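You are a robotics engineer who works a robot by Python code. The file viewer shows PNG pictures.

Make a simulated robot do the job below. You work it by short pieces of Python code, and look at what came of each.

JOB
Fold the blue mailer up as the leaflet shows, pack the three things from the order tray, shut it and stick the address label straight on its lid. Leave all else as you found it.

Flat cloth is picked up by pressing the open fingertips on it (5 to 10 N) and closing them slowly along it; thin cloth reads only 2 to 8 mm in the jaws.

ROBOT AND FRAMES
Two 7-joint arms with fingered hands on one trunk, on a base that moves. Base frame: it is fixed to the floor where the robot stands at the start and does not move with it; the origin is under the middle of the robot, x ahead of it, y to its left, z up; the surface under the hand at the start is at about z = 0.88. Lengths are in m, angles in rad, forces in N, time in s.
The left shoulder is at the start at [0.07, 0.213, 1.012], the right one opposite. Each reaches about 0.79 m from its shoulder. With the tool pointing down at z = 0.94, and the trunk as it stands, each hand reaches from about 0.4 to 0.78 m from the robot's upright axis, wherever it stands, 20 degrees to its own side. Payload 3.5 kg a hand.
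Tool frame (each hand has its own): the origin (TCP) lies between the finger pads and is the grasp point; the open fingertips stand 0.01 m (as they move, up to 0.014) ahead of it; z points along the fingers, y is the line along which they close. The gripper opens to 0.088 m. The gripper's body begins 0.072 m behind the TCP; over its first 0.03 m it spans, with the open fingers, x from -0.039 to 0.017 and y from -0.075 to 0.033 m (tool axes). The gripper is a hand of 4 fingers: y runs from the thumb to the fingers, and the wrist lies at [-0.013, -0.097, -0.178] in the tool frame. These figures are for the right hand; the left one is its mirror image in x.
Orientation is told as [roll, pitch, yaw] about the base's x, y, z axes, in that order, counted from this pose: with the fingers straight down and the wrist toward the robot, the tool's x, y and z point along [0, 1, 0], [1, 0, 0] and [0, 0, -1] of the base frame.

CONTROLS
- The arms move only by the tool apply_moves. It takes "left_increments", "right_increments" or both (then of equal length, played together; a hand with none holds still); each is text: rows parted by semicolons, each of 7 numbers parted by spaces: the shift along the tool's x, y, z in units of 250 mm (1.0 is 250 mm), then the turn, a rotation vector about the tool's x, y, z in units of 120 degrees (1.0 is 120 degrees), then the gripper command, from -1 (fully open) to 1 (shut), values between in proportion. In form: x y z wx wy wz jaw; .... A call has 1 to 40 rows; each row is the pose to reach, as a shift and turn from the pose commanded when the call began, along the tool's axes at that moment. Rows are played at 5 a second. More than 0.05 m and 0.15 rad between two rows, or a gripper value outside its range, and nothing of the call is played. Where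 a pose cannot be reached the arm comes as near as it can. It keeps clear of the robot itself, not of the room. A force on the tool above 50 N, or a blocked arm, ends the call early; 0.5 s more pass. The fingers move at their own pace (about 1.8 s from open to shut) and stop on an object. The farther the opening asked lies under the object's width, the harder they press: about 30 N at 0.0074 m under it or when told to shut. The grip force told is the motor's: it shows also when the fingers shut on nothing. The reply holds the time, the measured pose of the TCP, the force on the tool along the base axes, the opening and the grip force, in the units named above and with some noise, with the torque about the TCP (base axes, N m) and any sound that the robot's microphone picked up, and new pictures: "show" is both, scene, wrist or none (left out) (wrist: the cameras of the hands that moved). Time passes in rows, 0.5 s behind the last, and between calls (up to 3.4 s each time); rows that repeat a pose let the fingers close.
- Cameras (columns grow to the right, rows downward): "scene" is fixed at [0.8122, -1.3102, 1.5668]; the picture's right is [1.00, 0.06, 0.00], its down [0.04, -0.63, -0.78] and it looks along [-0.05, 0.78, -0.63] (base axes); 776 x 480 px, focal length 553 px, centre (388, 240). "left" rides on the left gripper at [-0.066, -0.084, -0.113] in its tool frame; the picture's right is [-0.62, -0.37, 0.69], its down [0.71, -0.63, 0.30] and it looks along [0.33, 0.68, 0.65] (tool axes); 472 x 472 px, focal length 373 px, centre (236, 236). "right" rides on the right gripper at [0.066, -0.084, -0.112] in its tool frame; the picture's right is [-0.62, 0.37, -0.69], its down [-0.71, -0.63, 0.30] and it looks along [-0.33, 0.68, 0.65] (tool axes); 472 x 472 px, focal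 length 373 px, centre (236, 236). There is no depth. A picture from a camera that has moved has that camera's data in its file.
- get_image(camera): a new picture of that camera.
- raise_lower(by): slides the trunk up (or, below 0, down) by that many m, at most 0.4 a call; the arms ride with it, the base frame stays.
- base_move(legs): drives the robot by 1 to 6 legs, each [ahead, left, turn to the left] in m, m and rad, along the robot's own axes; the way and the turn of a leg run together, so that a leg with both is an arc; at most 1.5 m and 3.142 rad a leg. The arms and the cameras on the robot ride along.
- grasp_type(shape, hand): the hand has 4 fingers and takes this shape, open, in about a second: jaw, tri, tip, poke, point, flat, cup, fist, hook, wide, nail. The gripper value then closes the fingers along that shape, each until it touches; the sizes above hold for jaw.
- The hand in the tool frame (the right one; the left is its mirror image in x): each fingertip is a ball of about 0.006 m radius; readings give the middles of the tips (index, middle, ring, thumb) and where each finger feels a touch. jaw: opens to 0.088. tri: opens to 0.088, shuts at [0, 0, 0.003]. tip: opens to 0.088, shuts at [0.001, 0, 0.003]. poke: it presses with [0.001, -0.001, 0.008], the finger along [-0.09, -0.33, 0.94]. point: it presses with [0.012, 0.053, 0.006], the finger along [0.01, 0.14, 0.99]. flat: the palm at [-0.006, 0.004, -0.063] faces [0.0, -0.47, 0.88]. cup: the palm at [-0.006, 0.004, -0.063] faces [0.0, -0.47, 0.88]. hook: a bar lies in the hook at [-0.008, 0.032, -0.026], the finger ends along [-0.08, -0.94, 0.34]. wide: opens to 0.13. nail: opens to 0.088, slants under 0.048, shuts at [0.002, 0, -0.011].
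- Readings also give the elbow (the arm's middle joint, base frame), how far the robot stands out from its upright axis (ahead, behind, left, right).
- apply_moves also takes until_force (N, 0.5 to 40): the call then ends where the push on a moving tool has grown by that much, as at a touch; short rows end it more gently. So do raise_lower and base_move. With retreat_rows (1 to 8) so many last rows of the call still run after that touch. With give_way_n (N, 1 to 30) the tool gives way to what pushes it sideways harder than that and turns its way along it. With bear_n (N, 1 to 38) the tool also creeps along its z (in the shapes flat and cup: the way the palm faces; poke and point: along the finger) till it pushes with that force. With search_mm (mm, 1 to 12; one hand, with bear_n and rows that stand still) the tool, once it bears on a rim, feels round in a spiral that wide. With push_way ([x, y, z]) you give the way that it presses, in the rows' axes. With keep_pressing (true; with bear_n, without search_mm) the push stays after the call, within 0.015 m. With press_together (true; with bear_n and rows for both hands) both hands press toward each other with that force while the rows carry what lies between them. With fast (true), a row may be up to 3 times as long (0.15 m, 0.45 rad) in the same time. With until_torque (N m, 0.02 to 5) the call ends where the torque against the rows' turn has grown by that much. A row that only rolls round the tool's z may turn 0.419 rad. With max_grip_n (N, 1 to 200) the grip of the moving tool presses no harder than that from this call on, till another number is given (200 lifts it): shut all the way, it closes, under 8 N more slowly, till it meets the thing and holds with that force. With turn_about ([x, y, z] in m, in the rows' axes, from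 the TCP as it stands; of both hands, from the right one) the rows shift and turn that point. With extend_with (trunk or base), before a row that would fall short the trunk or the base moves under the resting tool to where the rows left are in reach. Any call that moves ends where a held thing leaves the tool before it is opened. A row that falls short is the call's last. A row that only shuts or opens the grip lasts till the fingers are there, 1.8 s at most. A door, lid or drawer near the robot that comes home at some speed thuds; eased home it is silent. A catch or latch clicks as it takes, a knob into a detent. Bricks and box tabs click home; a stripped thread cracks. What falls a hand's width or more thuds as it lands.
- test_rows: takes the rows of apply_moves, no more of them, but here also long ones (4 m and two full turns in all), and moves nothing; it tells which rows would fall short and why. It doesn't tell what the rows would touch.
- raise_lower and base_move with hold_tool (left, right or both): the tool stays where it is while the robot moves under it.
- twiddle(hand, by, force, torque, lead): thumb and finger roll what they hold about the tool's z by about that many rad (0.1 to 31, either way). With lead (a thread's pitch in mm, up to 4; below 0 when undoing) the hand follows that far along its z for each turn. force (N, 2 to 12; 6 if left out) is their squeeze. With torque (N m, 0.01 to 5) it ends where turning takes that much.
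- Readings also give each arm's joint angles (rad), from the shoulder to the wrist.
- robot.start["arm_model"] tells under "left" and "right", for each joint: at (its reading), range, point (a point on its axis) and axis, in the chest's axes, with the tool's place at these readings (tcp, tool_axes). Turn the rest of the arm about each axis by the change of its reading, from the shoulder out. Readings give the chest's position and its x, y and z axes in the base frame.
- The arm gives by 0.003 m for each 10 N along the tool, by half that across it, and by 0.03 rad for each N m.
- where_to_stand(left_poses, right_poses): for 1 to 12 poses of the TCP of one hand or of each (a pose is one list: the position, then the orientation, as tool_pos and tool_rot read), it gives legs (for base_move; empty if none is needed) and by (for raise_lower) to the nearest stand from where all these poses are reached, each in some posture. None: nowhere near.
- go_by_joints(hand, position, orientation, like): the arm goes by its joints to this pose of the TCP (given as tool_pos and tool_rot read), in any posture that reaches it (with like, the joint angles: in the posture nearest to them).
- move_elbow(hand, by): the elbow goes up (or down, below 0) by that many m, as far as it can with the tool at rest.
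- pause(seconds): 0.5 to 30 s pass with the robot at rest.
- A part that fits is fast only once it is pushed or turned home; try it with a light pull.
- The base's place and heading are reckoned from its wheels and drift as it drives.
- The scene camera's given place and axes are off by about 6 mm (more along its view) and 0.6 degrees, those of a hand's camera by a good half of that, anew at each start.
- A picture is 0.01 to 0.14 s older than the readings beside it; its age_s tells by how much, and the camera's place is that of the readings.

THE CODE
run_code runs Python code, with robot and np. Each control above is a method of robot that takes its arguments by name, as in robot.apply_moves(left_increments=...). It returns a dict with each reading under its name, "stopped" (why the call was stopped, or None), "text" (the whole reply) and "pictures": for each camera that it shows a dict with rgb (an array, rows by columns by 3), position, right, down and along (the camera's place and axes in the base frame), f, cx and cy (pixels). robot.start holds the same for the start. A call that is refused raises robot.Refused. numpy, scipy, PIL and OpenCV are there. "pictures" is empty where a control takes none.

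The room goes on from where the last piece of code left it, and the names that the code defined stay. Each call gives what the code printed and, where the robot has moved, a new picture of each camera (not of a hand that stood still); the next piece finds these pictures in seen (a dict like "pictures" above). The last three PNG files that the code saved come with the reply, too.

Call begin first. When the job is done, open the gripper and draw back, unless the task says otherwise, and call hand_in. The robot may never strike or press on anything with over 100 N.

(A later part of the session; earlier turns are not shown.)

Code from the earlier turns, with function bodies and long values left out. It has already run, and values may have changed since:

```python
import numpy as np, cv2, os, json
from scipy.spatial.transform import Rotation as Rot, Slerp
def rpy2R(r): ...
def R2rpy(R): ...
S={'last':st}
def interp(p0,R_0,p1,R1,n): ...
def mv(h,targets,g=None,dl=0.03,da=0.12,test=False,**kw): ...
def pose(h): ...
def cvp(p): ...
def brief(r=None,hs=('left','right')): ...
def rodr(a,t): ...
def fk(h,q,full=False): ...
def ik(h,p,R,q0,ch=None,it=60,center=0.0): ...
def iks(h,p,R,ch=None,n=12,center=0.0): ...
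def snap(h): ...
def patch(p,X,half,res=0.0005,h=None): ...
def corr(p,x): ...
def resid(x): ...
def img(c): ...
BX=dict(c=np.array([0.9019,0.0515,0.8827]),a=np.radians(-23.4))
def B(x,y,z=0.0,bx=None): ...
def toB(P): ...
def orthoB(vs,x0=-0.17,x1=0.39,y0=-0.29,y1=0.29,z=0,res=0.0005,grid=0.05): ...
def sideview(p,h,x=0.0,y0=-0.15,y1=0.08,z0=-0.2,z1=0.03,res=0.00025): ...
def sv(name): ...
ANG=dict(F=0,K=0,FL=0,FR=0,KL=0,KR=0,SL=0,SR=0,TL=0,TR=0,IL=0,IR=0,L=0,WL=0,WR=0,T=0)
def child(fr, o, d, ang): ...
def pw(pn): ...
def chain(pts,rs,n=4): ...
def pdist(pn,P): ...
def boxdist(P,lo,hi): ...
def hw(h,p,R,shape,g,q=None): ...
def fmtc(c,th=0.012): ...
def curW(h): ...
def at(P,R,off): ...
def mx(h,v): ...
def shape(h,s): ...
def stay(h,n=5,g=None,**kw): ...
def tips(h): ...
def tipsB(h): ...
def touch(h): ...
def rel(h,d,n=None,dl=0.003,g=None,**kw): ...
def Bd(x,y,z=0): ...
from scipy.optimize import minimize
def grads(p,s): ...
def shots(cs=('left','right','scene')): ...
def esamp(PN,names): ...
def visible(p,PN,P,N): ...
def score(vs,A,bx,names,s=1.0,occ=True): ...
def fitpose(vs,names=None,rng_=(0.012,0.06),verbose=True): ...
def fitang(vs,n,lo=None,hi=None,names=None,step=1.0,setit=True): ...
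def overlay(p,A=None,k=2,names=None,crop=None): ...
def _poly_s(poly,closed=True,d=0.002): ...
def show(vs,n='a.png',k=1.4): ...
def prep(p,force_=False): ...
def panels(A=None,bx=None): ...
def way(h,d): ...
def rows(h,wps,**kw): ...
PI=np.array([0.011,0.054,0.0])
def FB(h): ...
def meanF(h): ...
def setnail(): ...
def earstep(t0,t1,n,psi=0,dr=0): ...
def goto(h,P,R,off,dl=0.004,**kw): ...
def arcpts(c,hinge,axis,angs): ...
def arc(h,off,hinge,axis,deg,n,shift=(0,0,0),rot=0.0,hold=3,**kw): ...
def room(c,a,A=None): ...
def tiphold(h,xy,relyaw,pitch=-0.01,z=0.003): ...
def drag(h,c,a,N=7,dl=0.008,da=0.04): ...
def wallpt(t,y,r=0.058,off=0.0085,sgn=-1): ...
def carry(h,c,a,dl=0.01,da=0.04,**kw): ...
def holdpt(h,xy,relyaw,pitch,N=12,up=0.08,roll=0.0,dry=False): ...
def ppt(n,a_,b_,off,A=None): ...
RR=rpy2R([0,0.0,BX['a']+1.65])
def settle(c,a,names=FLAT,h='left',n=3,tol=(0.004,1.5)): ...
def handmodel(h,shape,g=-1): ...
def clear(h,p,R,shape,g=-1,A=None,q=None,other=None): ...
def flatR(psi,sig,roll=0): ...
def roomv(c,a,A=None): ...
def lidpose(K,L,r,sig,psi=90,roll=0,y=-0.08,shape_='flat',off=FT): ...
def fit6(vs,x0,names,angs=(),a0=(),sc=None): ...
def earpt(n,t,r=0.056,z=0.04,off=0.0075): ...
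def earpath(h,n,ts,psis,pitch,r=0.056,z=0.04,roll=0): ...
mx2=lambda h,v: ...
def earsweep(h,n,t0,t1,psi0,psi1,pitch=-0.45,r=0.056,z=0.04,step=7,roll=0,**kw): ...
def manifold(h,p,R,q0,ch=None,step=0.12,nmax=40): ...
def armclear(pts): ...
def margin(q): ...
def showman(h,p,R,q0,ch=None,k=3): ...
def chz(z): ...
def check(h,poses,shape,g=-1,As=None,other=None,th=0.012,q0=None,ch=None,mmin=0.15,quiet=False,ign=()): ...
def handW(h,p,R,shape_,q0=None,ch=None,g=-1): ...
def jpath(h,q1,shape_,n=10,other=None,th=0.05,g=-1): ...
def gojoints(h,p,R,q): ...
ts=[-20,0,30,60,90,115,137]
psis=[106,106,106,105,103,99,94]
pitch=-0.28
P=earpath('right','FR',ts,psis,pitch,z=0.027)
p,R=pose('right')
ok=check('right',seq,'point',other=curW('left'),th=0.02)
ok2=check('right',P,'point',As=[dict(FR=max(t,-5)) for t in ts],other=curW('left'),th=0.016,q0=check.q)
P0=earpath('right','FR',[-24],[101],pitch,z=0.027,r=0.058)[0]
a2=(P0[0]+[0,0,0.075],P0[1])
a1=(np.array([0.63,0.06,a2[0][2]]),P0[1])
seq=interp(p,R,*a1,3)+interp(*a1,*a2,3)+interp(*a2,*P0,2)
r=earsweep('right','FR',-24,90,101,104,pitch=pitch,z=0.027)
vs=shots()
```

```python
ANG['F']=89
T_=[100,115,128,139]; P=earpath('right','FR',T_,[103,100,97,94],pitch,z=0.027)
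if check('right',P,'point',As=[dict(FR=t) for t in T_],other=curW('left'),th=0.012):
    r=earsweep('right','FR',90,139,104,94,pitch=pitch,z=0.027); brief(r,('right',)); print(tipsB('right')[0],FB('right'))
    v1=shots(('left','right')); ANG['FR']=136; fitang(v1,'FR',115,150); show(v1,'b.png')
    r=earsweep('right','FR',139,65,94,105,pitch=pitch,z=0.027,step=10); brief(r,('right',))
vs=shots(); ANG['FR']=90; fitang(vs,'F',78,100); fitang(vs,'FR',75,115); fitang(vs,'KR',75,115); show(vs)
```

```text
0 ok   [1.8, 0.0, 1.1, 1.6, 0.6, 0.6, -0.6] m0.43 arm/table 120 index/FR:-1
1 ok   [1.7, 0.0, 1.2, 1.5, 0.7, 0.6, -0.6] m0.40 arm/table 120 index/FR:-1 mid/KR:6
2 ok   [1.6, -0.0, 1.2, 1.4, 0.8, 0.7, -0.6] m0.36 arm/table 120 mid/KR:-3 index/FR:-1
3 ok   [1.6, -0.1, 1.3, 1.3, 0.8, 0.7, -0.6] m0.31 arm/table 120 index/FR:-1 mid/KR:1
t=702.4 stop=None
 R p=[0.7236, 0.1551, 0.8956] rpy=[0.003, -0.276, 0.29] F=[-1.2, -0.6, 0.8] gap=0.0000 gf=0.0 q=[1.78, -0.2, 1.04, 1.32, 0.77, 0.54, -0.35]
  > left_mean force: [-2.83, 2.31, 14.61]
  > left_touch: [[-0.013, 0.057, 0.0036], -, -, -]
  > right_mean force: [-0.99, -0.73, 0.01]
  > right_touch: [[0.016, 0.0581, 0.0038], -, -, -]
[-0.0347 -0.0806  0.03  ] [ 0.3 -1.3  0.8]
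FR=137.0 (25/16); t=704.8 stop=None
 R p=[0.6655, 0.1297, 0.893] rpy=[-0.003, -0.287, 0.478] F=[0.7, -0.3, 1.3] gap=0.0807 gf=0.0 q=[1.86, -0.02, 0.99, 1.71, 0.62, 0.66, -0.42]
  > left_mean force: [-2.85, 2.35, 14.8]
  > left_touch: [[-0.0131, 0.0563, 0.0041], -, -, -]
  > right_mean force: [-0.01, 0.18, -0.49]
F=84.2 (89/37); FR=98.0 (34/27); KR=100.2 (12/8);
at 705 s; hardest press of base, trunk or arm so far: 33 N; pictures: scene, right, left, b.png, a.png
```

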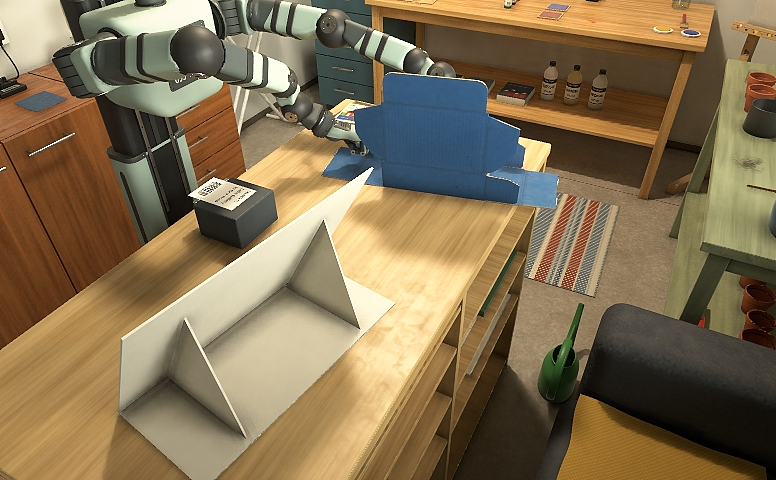

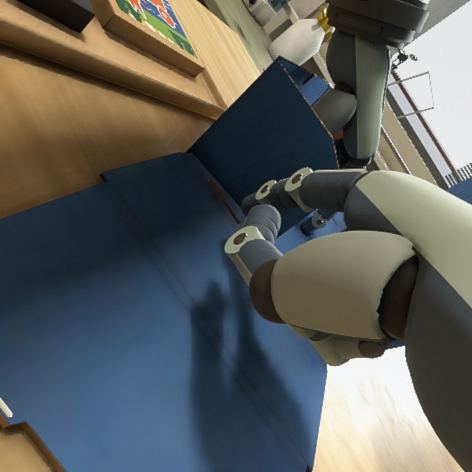

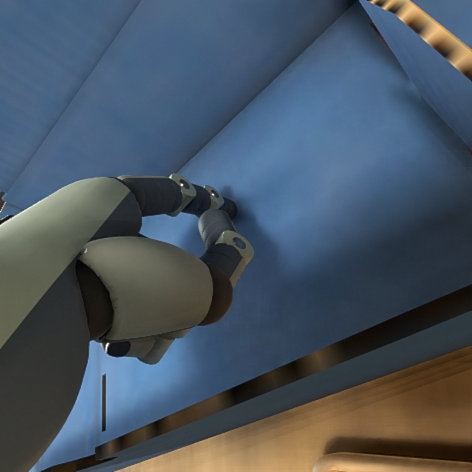

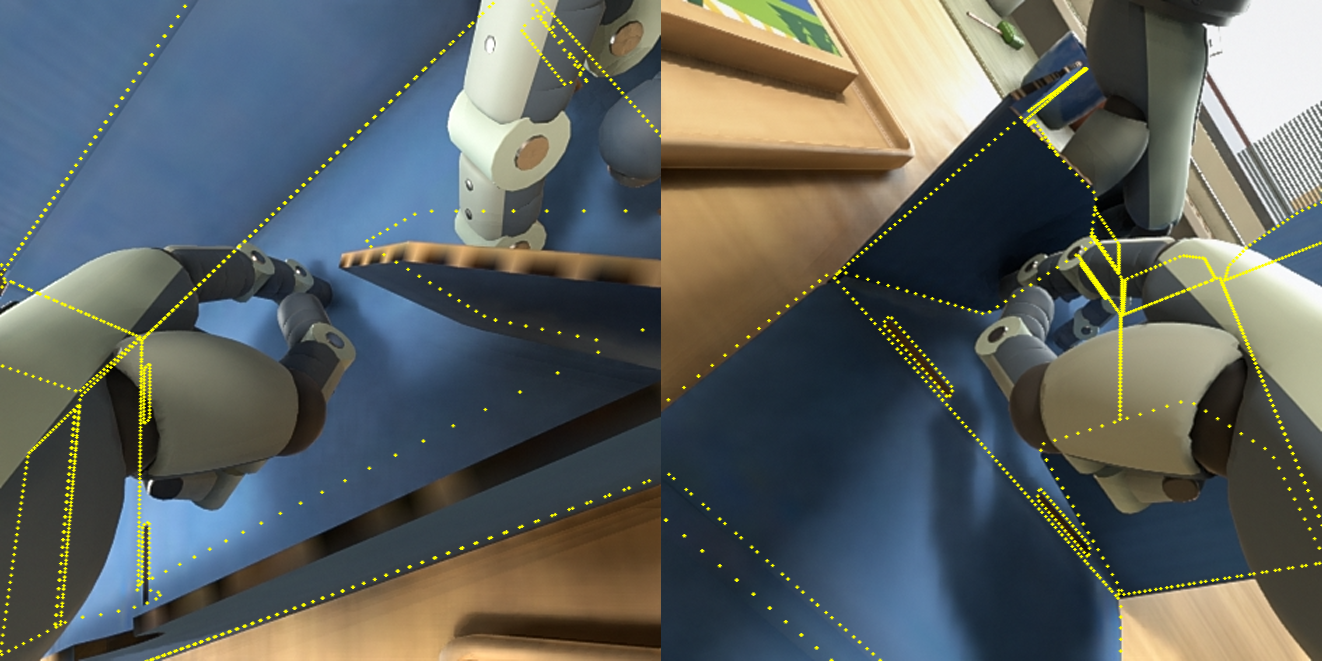

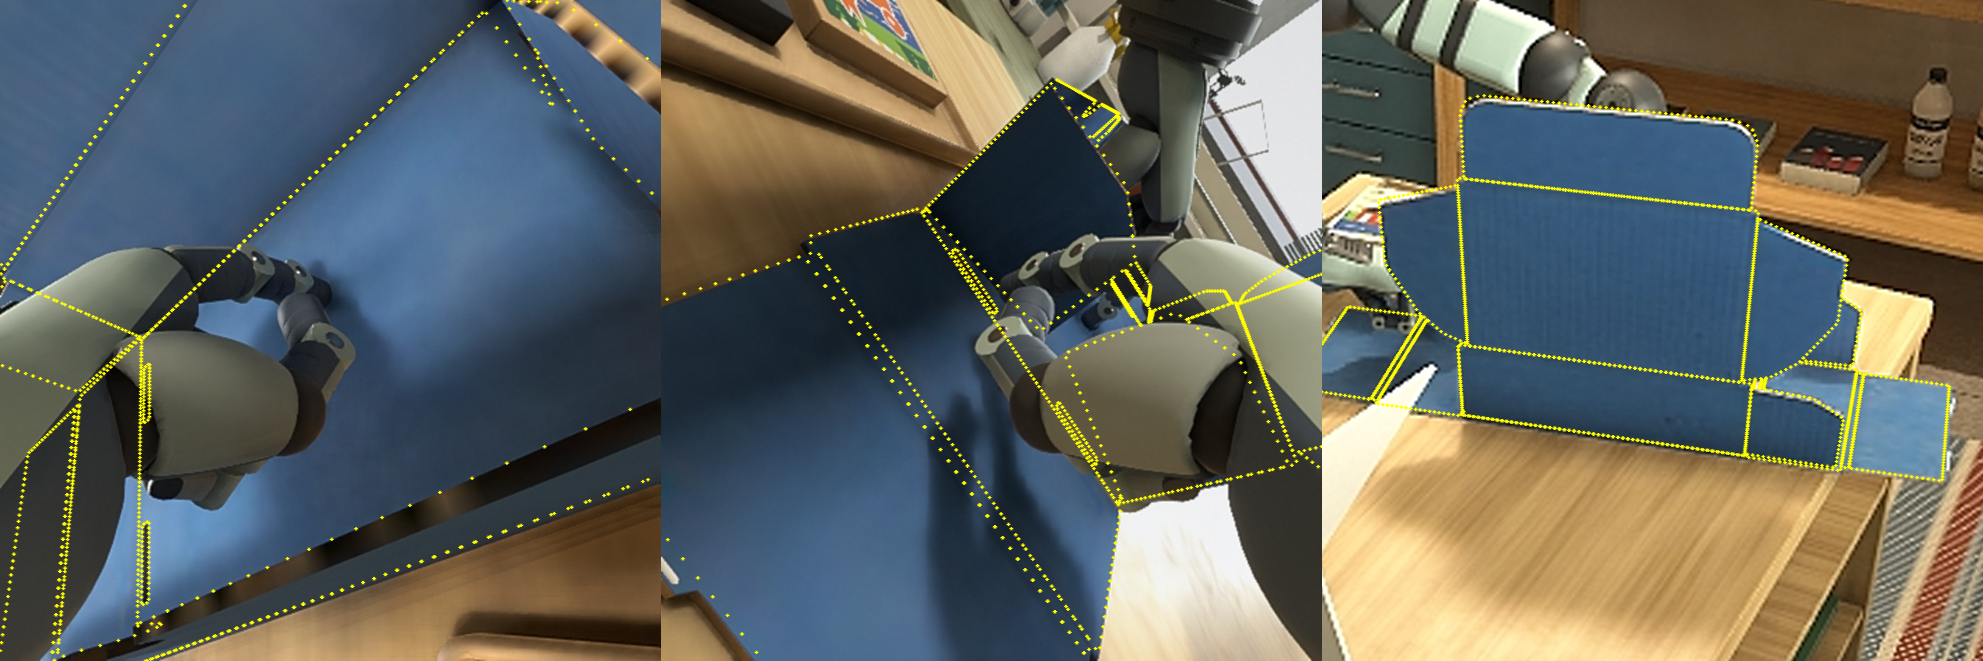

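```python
ANG.update(KR=95,FR=96,F=84.2)
print(np.round(R2rpy(RR),3), 'finger dir',np.round(RR@np.array([0.01,0.14,0.99]),2))
for x,psi,pit in ((0.06,110,-0.45),(0.06,120,-0.45),(0.06,120,-0.6),(0.06,130,-0.6),(0.0,120,-0.6)):
    R=rpy2R([0,pit,BX['a']+np.radians(psi)]); t=at(B(x,-0.278,0.0065),R,PI)
    print(x,psi,pit,end=' : '); check('right',[t],'point',th=0.015)
```

```text
[0.    0.    0.945] finger dir [ 0.07  0.12 -0.99]
0.06 110 -0.45 : 0 BAD  [1.8, 0.1, 0.2, 2.3, -1.1, 1.1, -1.6] m0.24 arm/disp 10 thumb/table:-1 index/table:0 index/IR:2 mid/table:4
0.06 120 -0.45 : 0 BAD  [1.8, 0.4, 0.4, 2.2, -0.8, 0.8, -1.6] m0.28 arm/disp 0 thumb/table:-1 index/table:0 index/IR:2 mid/table:4 wrist/disp:6
0.06 120 -0.6 : 0 BAD  [1.6, 0.5, 0.4, 2.2, -1.1, 0.7, -2.0] m0.35 arm/disp -6 thumb/table:-8 mid/table:-5 wrist/disp:-3 index/table:0 index/IR:2 cam/table:8 wrist/table:10 palm/table:14
0.06 130 -0.6 : 0 BAD  [1.7, 0.5, 0.3, 2.1, -1.0, 0.5, -1.8] m0.43 arm/disp -39 wrist/disp:-42 thumb/table:-8 mid/table:-5 index/table:0 index/IR:2 cam/table:8 wrist/table:10 palm/table:14
0.0 120 -0.6 : 0 BAD  [1.5, 0.3, 0.5, 2.1, -1.1, 0.9, -2.0] m0.32 arm/disp -9 thumb/table:-8 mid/table:-5 index/table:0 index/IR:2 cam/table:8 wrist/table:10 palm/table:14
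at 705 s; hardest press of base, trunk or arm so far: 33 N; pictures: none, as the robot has not moved
```

```python
for x,psi,pit in ((0.06,100,0),(0.06,110,0),(0.06,110,-0.15),(0.06,120,-0.15),(0.0,110,-0.1),(0.06,110,-0.3)):
    R=rpy2R([0,pit,BX['a']+np.radians(psi)]); t=at(B(x,-0.278,0.0065),R,PI)
    print(x,psi,pit,end=' : '); check('right',[t],'point',th=0.015)
showman('right',*at(B(0.06,-0.278,0.0065),rpy2R([0,-0.1,BX['a']+np.radians(105)]),PI),S['last']['right_joint angles'],k=3)
```

```text
0.06 100 0 : 0 ok   [2.0, 0.2, 1.0, 2.2, 0.9, 0.6, -0.0] m0.30 arm/disp 120 index/table:-1 index/IR:2
0.06 110 0 : 0 ok   [2.0, 0.3, 1.0, 2.2, 0.7, 0.5, -0.4] m0.30 arm/disp 105 index/table:-1 index/IR:2
0.06 110 -0.15 : 0 ok   [1.9, 0.4, 0.9, 2.3, 0.6, 0.8, -0.5] m0.23 arm/disp 79 index/table:-0 index/IR:2 thumb/table:13
0.06 120 -0.15 : 0 ok   [2.0, 0.5, 0.8, 2.2, 0.3, 0.6, -0.9] m0.27 arm/disp 64 index/table:-0 index/IR:2 thumb/table:13
0.0 110 -0.1 : 0 ok   [1.9, 0.1, 1.1, 2.2, 0.9, 0.7, -0.2] m0.34 arm/table 128 index/table:-0 index/IR:2
0.06 110 -0.3 : 0 ok   [1.9, 0.4, 0.7, 2.3, 0.1, 1.0, -0.9] m0.20 arm/disp 55 index/table:-0 index/IR:2 thumb/table:6 mid/table:12
[2.39, -0.33, 0.41, 2.28, 0.08, 0.68, 0.04] elb [ 0.423 -0.084  1.34 ] m0.08 0.096 disp
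[2.29, -0.12, 0.55, 2.28, 0.3, 0.69, -0.04] elb [ 0.452 -0.139  1.328] m0.24 0.096 disp
[2.16, 0.06, 0.71, 2.27, 0.52, 0.71, -0.12] elb [ 0.475 -0.189  1.302] m0.24 0.096 disp
[2.01, 0.22, 0.89, 2.27, 0.73, 0.74, -0.2] elb [ 0.49  -0.231  1.264] m0.25 0.096 disp
[1.84, 0.33, 1.09, 2.26, 0.93, 0.77, -0.27] elb [ 0.498 -0.262  1.219] m0.25 0.096 disp
[1.65, 0.41, 1.31, 2.25, 1.12, 0.8, -0.34] elb [ 0.499 -0.282  1.171] m0.26 0.096 disp
[1.46, 0.45, 1.53, 2.24, 1.3, 0.85, -0.39] elb [ 0.494 -0.292  1.123] m0.16 0.096 disp
at 705 s; hardest press of base, trunk or arm so far: 33 N; pictures: none, as the robot has not moved
```

```python
RS=rpy2R([0,0,BX['a']+np.radians(100)])
t0=at(B(0.012,-0.284,0.011),RS,PI); p,R=pose('right')
a1=(p+Bd(0.01,-0.03,0.02),R); a2=(t0[0]+[0,0,0.025],RS)
seq=[a1]+interp(*a1,*a2,4)+[t0]
if check('right',seq,'point',other=curW('left'),th=0.015):
    r=mv('right',[a1,a2,t0],dl=0.012); brief(r,('right',))
    r=rel('right',[0,0,-0.009],dl=0.001,until_force=1.5); print(r['stopped'],tipsB('right')[0],touch('right'))
    r=rel('right',Bd(0,0.018,0.0),dl=0.001,until_force=3); print(r['stopped'],FB('right'),tipsB('right')[0],r['right_fingertips'][0],touch('right'))
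vs=shots(); show(vs)
```

```text
0 ok   [1.9, 0.1, 1.1, 1.9, 0.8, 0.7, -0.4] m0.47 arm/table 136 
1 ok   [1.9, 0.1, 1.2, 1.9, 0.9, 0.7, -0.2] m0.48 arm/table 147 
2 ok   [1.9, 0.1, 1.1, 2.0, 1.0, 0.6, -0.1] m0.46 arm/table 157 
3 ok   [2.0, 0.0, 1.1, 2.1, 1.0, 0.5, 0.1] m0.41 arm/table 166 
4 ok   [2.1, 0.0, 1.1, 2.2, 1.0, 0.4, 0.2] m0.33 arm/table 174 
5 ok   [2.0, -0.0, 1.1, 2.2, 1.0, 0.5, 0.1] m0.36 arm/table 149 index/table:4 index/IR:9
t=708.5 stop=None
 R p=[0.5351, 0.0606, 0.8931] rpy=[0.004, 0.002, 0.401] F=[-0.0, -1.0, -0.6] gap=0.0807 gf=0.1 q=[1.99, 0.02, 1.12, 2.16, 1.06, 0.52, 0.13]
  > left_touch: [[-0.0132, 0.0559, 0.0043], -, -, -]
None [ 0.0116 -0.2832  0.0047] right_touch: [[0.0119, 0.0533, 0.0039], -, -, -]
stopped in row 15 (right hand): the force on the tool changed by as much as was asked; the commanded pose now lies on the row's line, as far along as the tool got [-0.6 -2.9  0.8] [ 0.0114 -0.2757  0.0054] [0.012, 0.0513, 0.0] right_touch: [[0.0095, 0.0552, 0.0032], -, -, -]
at 714 s; hardest press of base, trunk or arm so far: 33 N; pictures: scene, right, left, a.png
```

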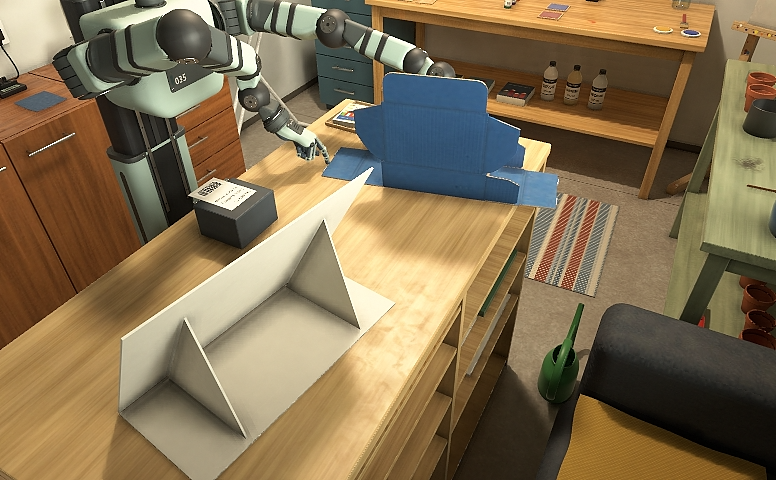

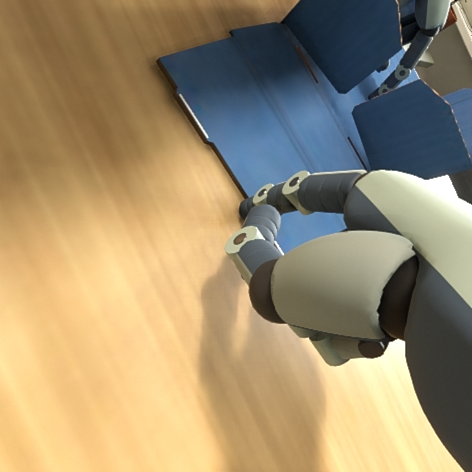

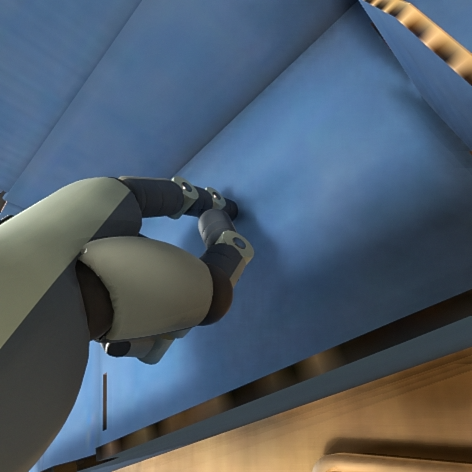

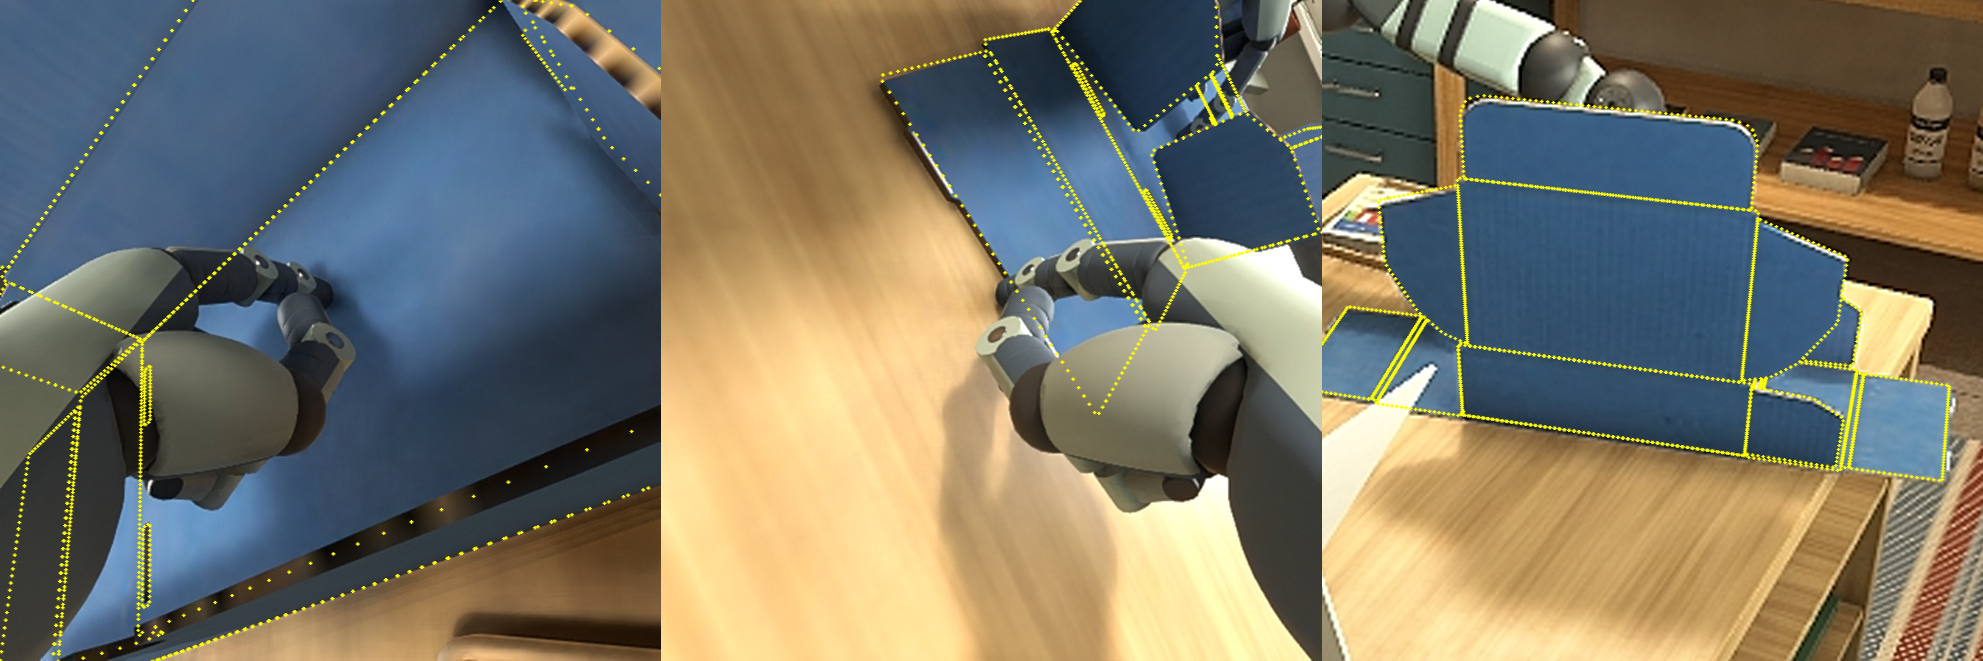

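```python
def flapstep(h,t0,t1,n,dr=0,rot=0,rr=0.151,s=-1):
    p,R=pose(h); off=mx2(h,PI); c=p+R@off; w=[]; t0,t1=np.radians([t0,t1])
    for k in np.linspace(0,1,n+1)[1:]:
        t=t0+(t1-t0)*k
        w.append(at(c+Bd(0,-s*(rr*(np.cos(t0)-np.cos(t))+dr*k),rr*(np.sin(t)-np.sin(t0))),Rot.from_rotvec(Bd(-s,0,0)*rot*k).as_matrix()@R,off))
    r=rows(h,w+[w[-1]]*3)
    print(np.degrees(t1).round(),meanF(h),tipsB(h)[0],r[h+'_fingertips'][0],touch(h)); return r
flapstep('right',0,3,4,dr=0.0005); flapstep('right',3,7,4,dr=0.0005)
vs=shots(); fitang(vs,'SR',-2,15,['SR','IR']); show(vs)
```

```text
3.0 [-0.  -4.5  0.2] [ 0.0115 -0.2761  0.0117] [0.0122, 0.0516, 0.0005] right_touch: [[0.0089, 0.0564, 0.0018], -, -, -]
7.0 [-0.5 -4.8  0.3] [ 0.0106 -0.272   0.0215] [0.0122, 0.0524, -0.0002] right_touch: [[0.0089, 0.0568, 0.0041], -, -, -]
SR=3.8 (74/58);
at 718 s; hardest press of base, trunk or arm so far: 33 N; pictures: scene, right, a.png
```

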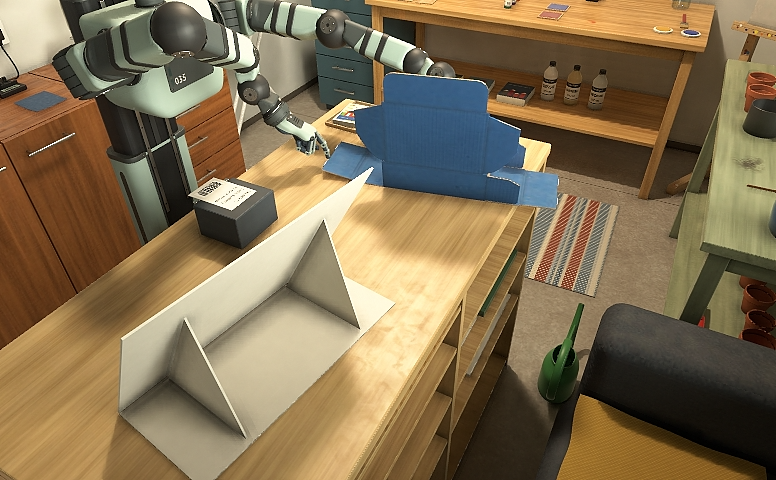

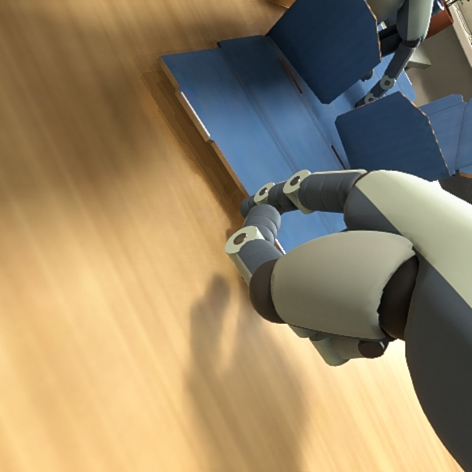

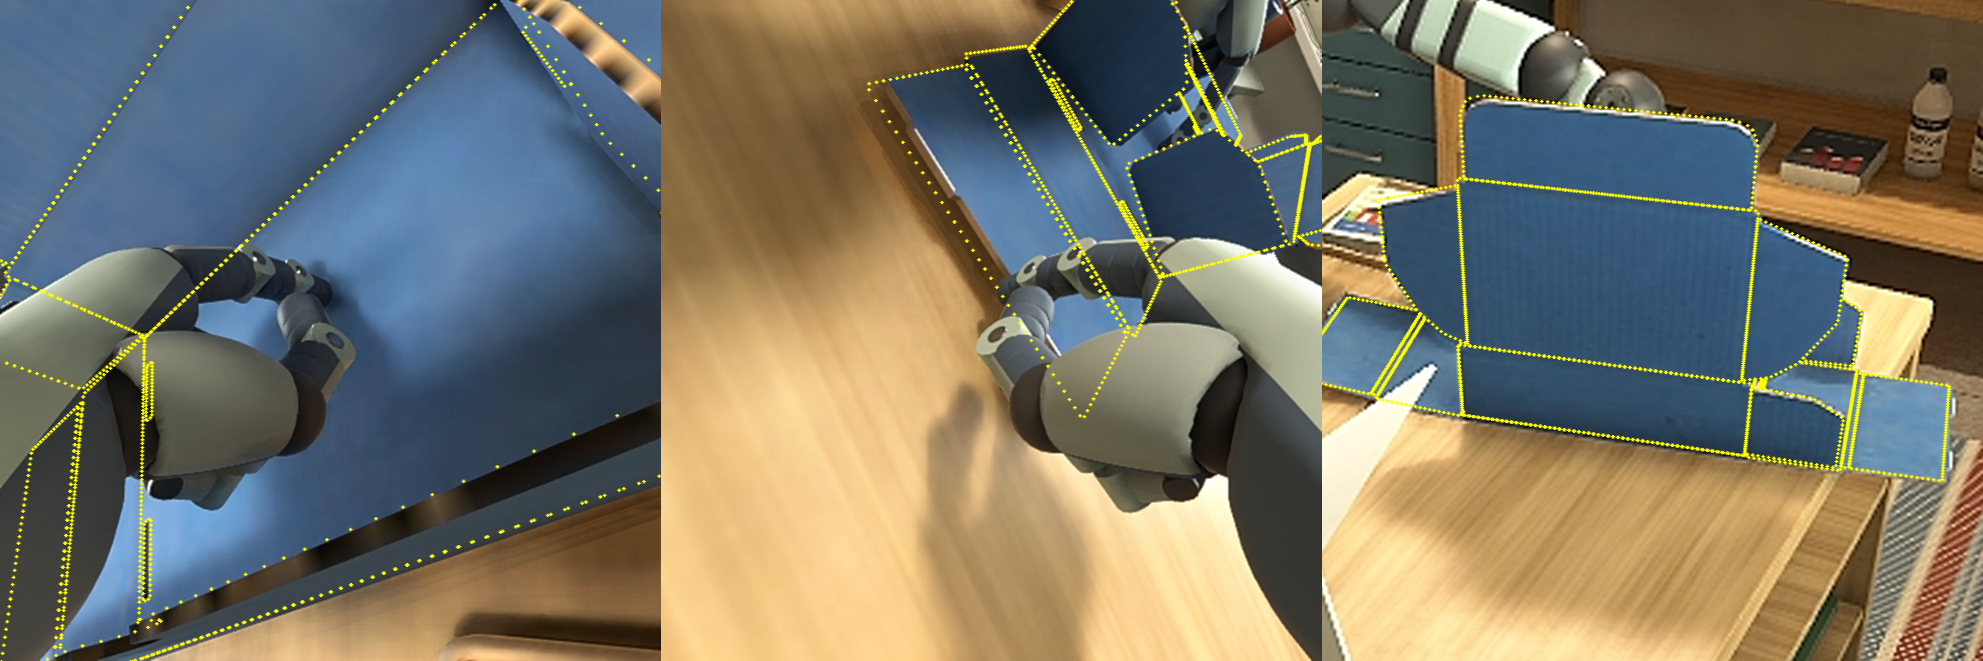

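```python
flapstep('right',7,14,5,dr=-0.0012); flapstep('right',14,26,6,dr=0.0,rot=-0.15)
def fitside(vs,sd='R',S0=None,I0=None,rs=15,ri=20):
    S_,T_,I_='S'+sd,'T'+sd,'I'+sd
    S0=ANG[S_] if S0 is None else S0; I0=ANG[T_]+ANG[I_] if I0 is None else I0
    best=[]
    for s in np.arange(S0-rs,S0+rs+.1,2.0):
        for i in np.arange(I0-ri,I0+ri+.1,3.0):
            best.append((score(vs,{S_:s,T_:i/2,I_:i/2},BX,[S_,I_],2.0),s,i))
    sc,s,i=max(best)
    o=minimize(lambda x:-score(vs,{S_:x[0],T_:x[1]/2,I_:x[1]/2},BX,[S_,I_],1.2),[s,i],method='Nelder-Mead',options=dict(initial_simplex=[[s,i],[s+1,i],[s,i+2]],maxfev=50))
    ANG.update({S_:o.x[0],T_:o.x[1]/2,I_:o.x[1]/2}); print('side S=%.1f T+I=%.1f score %.0f/%.0f'%(o.x[0],o.x[1],-o.fun,np.median([b[0] for b in best])))
vs=shots(); fitside(vs,'R',20,10); show(vs); brief()
```

```text
14.0 [ 0.6 -4.2  0.5] [ 0.012  -0.2699  0.0408] [0.0125, 0.0539, -0.0007] right_touch: [[0.0089, 0.0601, 0.0031], -, -, -]
26.0 [-0.3 -0.4  0.3] [ 0.0117 -0.2571  0.0699] [0.0119, 0.0532, 0.0004] None
side S=-2.9 T+I=0.1 score 104/30
t=721.9 stop=None
 L p=[0.8315, 0.1961, 0.889] rpy=[0.002, 0.012, -1.055] F=[-1.1, 0.4, 15.7] gap=0.0000 gf=0.0 q=[1.61, 0.22, 0.52, 0.45, -0.14, -0.97, -1.18]
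 R p=[0.5631, 0.066, 0.9576] rpy=[0.031, 0.145, 0.4] F=[-0.6, 0.1, 0.2] gap=0.0000 gf=0.0 q=[2.12, 0.12, 1.23, 1.99, 1.02, 0.11, -0.08]
  > left_mean force: [-0.44, 1.55, 15.81]
  > left_touch: [[-0.0124, 0.0564, 0.0041], -, -, -]
  > right_mean force: [-0.37, 0.36, 0.32]
at 722 s; hardest press of base, trunk or arm so far: 33 N; pictures: scene, right, a.png
```

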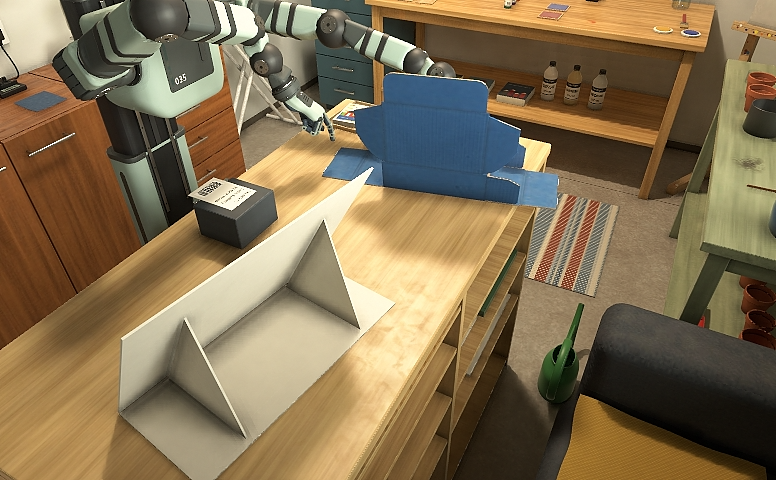

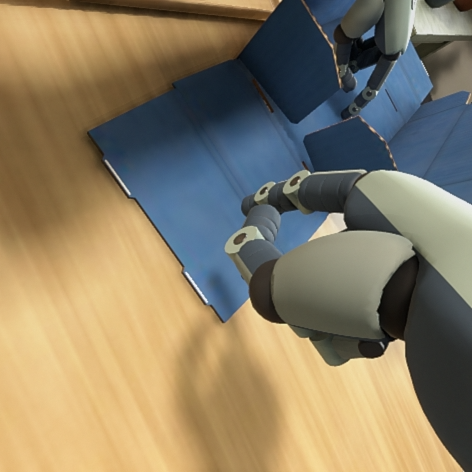

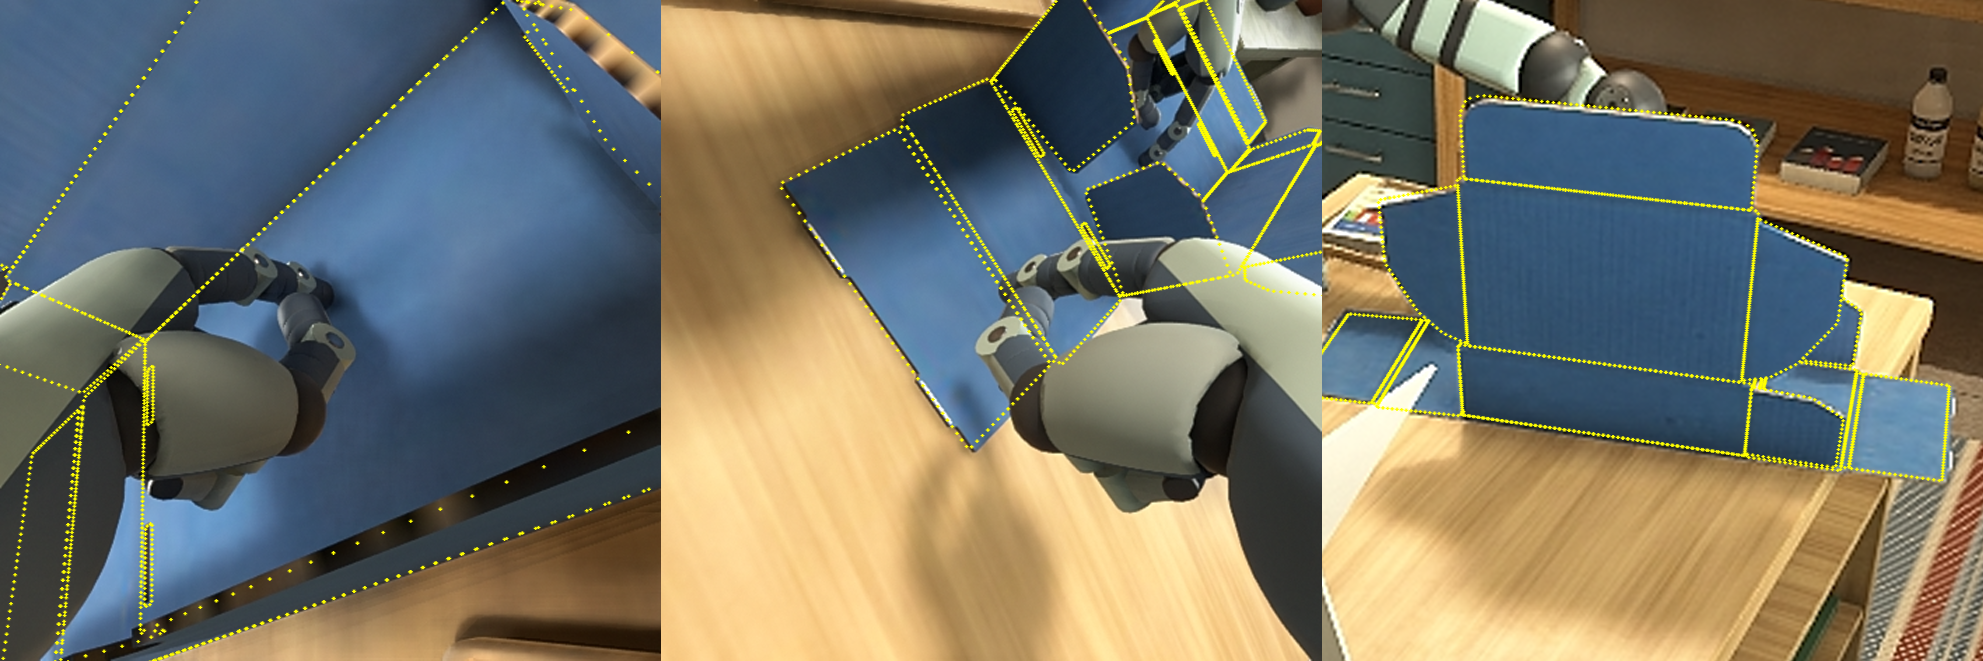

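```python
ANG.update(SR=0,TR=0,IR=0)
t0=at(B(0.012,-0.284,0.011),RS,PI); a2=(t0[0]+[0,0,0.025],RS)
seq=[a2,t0]+[at(B(0.012,y,z),rpy2R([0,pt_,BX['a']+np.radians(100)]),PI) for y,z,pt_ in ((-0.275,0.013,-0.1),(-0.273,0.023,-0.25),(-0.268,0.04,-0.42),(-0.25,0.05,-0.42))]
if check('right',seq,'point',other=curW('left'),th=0.01):
    r=mv('right',[a2,t0],dl=0.012)
    r=rel('right',[0,0,-0.009],dl=0.001,until_force=1.5); print(r['stopped'],tipsB('right')[0],touch('right'))
    r=rel('right',Bd(0,0.018,0.0),dl=0.001,until_force=2.5); print(r['stopped'],FB('right'),tipsB('right')[0],r['right_fingertips'][0],touch('right'))
    flapstep('right',0,3,4,dr=0.0003,rot=0.08); flapstep('right',3,7,4,dr=0.0003,rot=0.16); flapstep('right',7,13,5,dr=0.0005,rot=0.18)
vs=shots(); fitside(vs,'R',10,10); show(vs); brief(hs=('right',))
```

```text
0 ok   [2.1, 0.0, 1.1, 2.2, 1.0, 0.4, 0.2] m0.32 arm/table 174 
1 ok   [2.0, -0.0, 1.1, 2.2, 1.0, 0.5, 0.2] m0.35 arm/table 149 index/table:4 index/IR:9
2 ok   [2.0, -0.0, 1.0, 2.2, 1.0, 0.7, 0.2] m0.33 arm/table 135 index/IR:4 index/table:6
3 ok   [2.0, -0.1, 1.0, 2.2, 1.1, 0.9, 0.4] m0.28 arm/table 118 
4 BAD  [2.0, -0.3, 0.9, 2.2, 1.3, 1.0, 0.8] m0.06 arm/table 102 
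5 ok   [2.0, -0.2, 0.9, 2.2, 1.2, 1.0, 0.5] m0.21 arm/table 111 
side S=-3.0 T+I=4.1 score 107/37
t=721.9 stop=None
 R p=[0.5631, 0.066, 0.9576] rpy=[0.031, 0.145, 0.4] F=[-0.6, 0.1, 0.2] gap=0.0000 gf=0.0 q=[2.12, 0.12, 1.23, 1.99, 1.02, 0.11, -0.08]
  > left_mean force: [-0.44, 1.55, 15.81]
  > left_touch: [[-0.0124, 0.0564, 0.0041], -, -, -]
  > right_mean force: [-0.37, 0.36, 0.32]
at 722 s; hardest press of base, trunk or arm so far: 33 N; pictures: a.png
```

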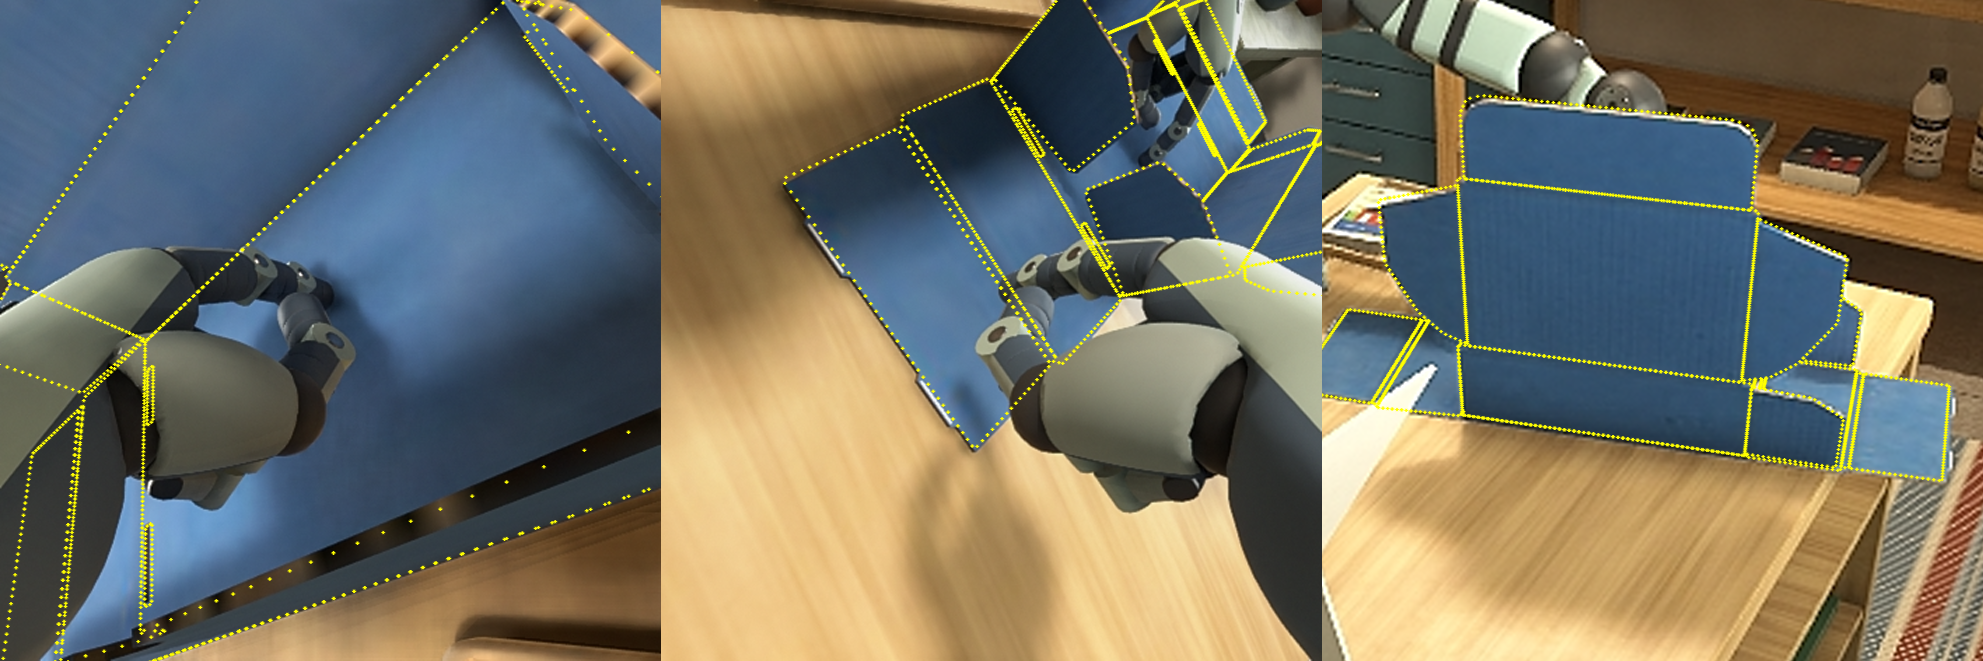

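```python
ANG.update(SR=0,TR=0,IR=0)
RB=lambda psi,pit,roll=0: rpy2R([roll,pit,BX['a']+np.radians(psi)])
def flapstep(h,t0,t1,n,dr=0,R1=None,rr=0.151,s=-1):
    p,R=pose(h); off=mx2(h,PI); c=p+R@off; w=[]; t0,t1=np.radians([t0,t1]); R1=R if R1 is None else R1
    for k,(_,Rk) in zip(np.linspace(0,1,n+1)[1:],interp(p,R,p,R1,n)):
        t=t0+(t1-t0)*k
        w.append(at(c+Bd(0,-s*(rr*(np.cos(t0)-np.cos(t))+dr*k),rr*(np.sin(t)-np.sin(t0))),Rk,off))
    r=rows(h,w+[w[-1]]*3)
    print(np.degrees(t1).round(),meanF(h),tipsB(h)[0],r[h+'_fingertips'][0],touch(h)); return r
for psi in (108,112,116):
    RS=RB(psi,0); t0=at(B(0.012,-0.284,0.011),RS,PI); a2=(t0[0]+[0,0,0.025],RS)
    seq=[a2,t0]+[at(B(0.012,y,z),RB(psi,pt_),PI) for y,z,pt_ in ((-0.275,0.013,-0.1),(-0.273,0.023,-0.25),(-0.268,0.04,-0.38),(-0.25,0.05,-0.38))]
    print(psi); check('right',seq,'point',other=curW('left'),th=0.01)
```

```text
108
0 ok   [2.1, 0.1, 1.1, 2.2, 0.9, 0.5, -0.1] m0.31 arm/disp 161 
1 ok   [2.0, 0.1, 1.1, 2.2, 0.9, 0.5, -0.1] m0.34 arm/disp 144 index/table:4 index/IR:9
2 ok   [1.9, 0.1, 1.1, 2.2, 0.9, 0.7, -0.2] m0.32 arm/disp 131 index/IR:4 index/table:6
3 ok   [1.9, 0.1, 1.0, 2.3, 0.9, 0.9, -0.2] m0.26 arm/disp 116 
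4 ok   [1.8, 0.2, 1.0, 2.3, 0.8, 1.1, -0.2] m0.23 arm/disp 108 
5 ok   [1.9, 0.2, 1.1, 2.2, 0.7, 1.0, -0.4] m0.27 arm/disp 112 
112
0 ok   [2.0, 0.2, 1.1, 2.2, 0.9, 0.5, -0.3] m0.32 arm/disp 155 
1 ok   [2.0, 0.2, 1.1, 2.2, 0.8, 0.5, -0.3] m0.34 arm/disp 138 index/table:4 index/IR:9
2 ok   [1.9, 0.2, 1.1, 2.2, 0.8, 0.7, -0.3] m0.32 arm/disp 123 index/IR:4 index/table:6
3 ok   [1.8, 0.3, 1.0, 2.3, 0.7, 0.9, -0.5] m0.26 arm/disp 106 
4 ok   [1.8, 0.4, 1.0, 2.3, 0.4, 1.1, -0.7] m0.22 arm/disp 95 
5 ok   [1.8, 0.4, 1.0, 2.2, 0.5, 1.0, -0.7] m0.27 arm/disp 101 
116
0 ok   [2.0, 0.3, 1.1, 2.2, 0.8, 0.4, -0.4] m0.32 arm/disp 150 
1 ok   [1.9, 0.2, 1.1, 2.2, 0.8, 0.5, -0.4] m0.34 arm/disp 132 index/table:4 index/IR:9
2 ok   [1.9, 0.3, 1.1, 2.2, 0.7, 0.6, -0.5] m0.32 arm/disp 116 index/IR:4 index/table:6
3 ok   [1.8, 0.4, 1.0, 2.3, 0.6, 0.9, -0.7] m0.26 arm/disp 96 
4 ok   [1.7, 0.5, 1.0, 2.3, 0.2, 1.0, -1.1] m0.23 arm/disp 80 
5 ok   [1.8, 0.5, 1.0, 2.2, 0.3, 0.9, -1.0] m0.28 arm/disp 91
at 722 s; hardest press of base, trunk or arm so far: 33 N; pictures: none, as the robot has not moved
```

```python
psi=113; RS=RB(psi,0); t0=at(B(0.012,-0.284,0.011),RS,PI); a2=(t0[0]+[0,0,0.025],RS)
r=mv('right',[a2,t0],dl=0.012); brief(r,('right',))
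r=rel('right',[0,0,-0.009],dl=0.001,until_force=1.5); print(r['stopped'],tipsB('right')[0],touch('right'))
r=rel('right',Bd(0,0.018,0.0),dl=0.001,until_force=2.5); print(r['stopped'],FB('right'),tipsB('right')[0],r['right_fingertips'][0],touch('right'))
flapstep('right',0,3,4,dr=0.0003,R1=RB(psi,-0.07)); flapstep('right',3,7,4,dr=0.0003,R1=RB(psi,-0.21)); flapstep('right',7,12,5,dr=0.0005,R1=RB(psi,-0.38))
vs=shots(); fitside(vs,'R',10,10); show(vs); brief(hs=('right',))
```

```text
t=723.9 stop=None
 R p=[0.5424, 0.0516, 0.8918] rpy=[0.001, 0.008, 0.619] F=[0.5, 0.1, 0.6] gap=0.0000 gf=0.1 q=[1.96, 0.19, 1.09, 2.17, 0.85, 0.51, -0.31]
  > left_touch: [[-0.0128, 0.0553, 0.0037], -, -, -]
stopped in row 10 (right hand): the force on the tool changed by as much as was asked; the commanded pose now lies on the row's line, as far along as the tool got [ 0.0137 -0.2862  0.0045] right_touch: [[0.0106, 0.0539, 0.0041], -, -, -]
stopped in row 15 (right hand): the force on the tool changed by as much as was asked; the commanded pose now lies on the row's line, as far along as the tool got [ 1.  -1.9  2.9] [ 0.0119 -0.2752  0.0045] [0.0119, 0.0528, 0.0007] right_touch: [[0.0109, 0.0527, 0.0044], -, -, -]
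3.0 [-0.  -2.3  0.2] [ 0.0122 -0.2741  0.0118] [0.0116, 0.0521, 0.0004] right_touch: [[0.0085, 0.057, 0.005], -, -, -]
7.0 [-0.4 -4.3  0.2] [ 0.0133 -0.2725  0.0235] [0.0104, 0.053, -0.0003] right_touch: [[0.0092, 0.058, 0.0042], -, -, -]
12.0 [ 0.8 -3.7  1.2] [ 0.0119 -0.2713  0.0342] [0.0125, 0.053, 0.0003] right_touch: [[0.0087, 0.0588, 0.004], -, -, -]
side S=5.7 T+I=10.6 score 109/50
t=734.8 stop=None
 R p=[0.5605, 0.0552, 0.8947] rpy=[-0.002, -0.382, 0.626] F=[-3.0, -1.2, 0.9] gap=0.0000 gf=0.1 q=[1.84, 0.33, 0.91, 2.29, 0.29, 1.06, -0.81]
  > left_mean force: [1.17, 1.25, 14.08]
  > left_touch: [[-0.0127, 0.0568, 0.0034], -, -, -]
  > right_mean force: [-3.82, -0.07, 1.18]
  > right_touch: [[0.0087, 0.0588, 0.004], -, -, -]
at 735 s; hardest press of base, trunk or arm so far: 33 N; pictures: scene, right, a.png
```

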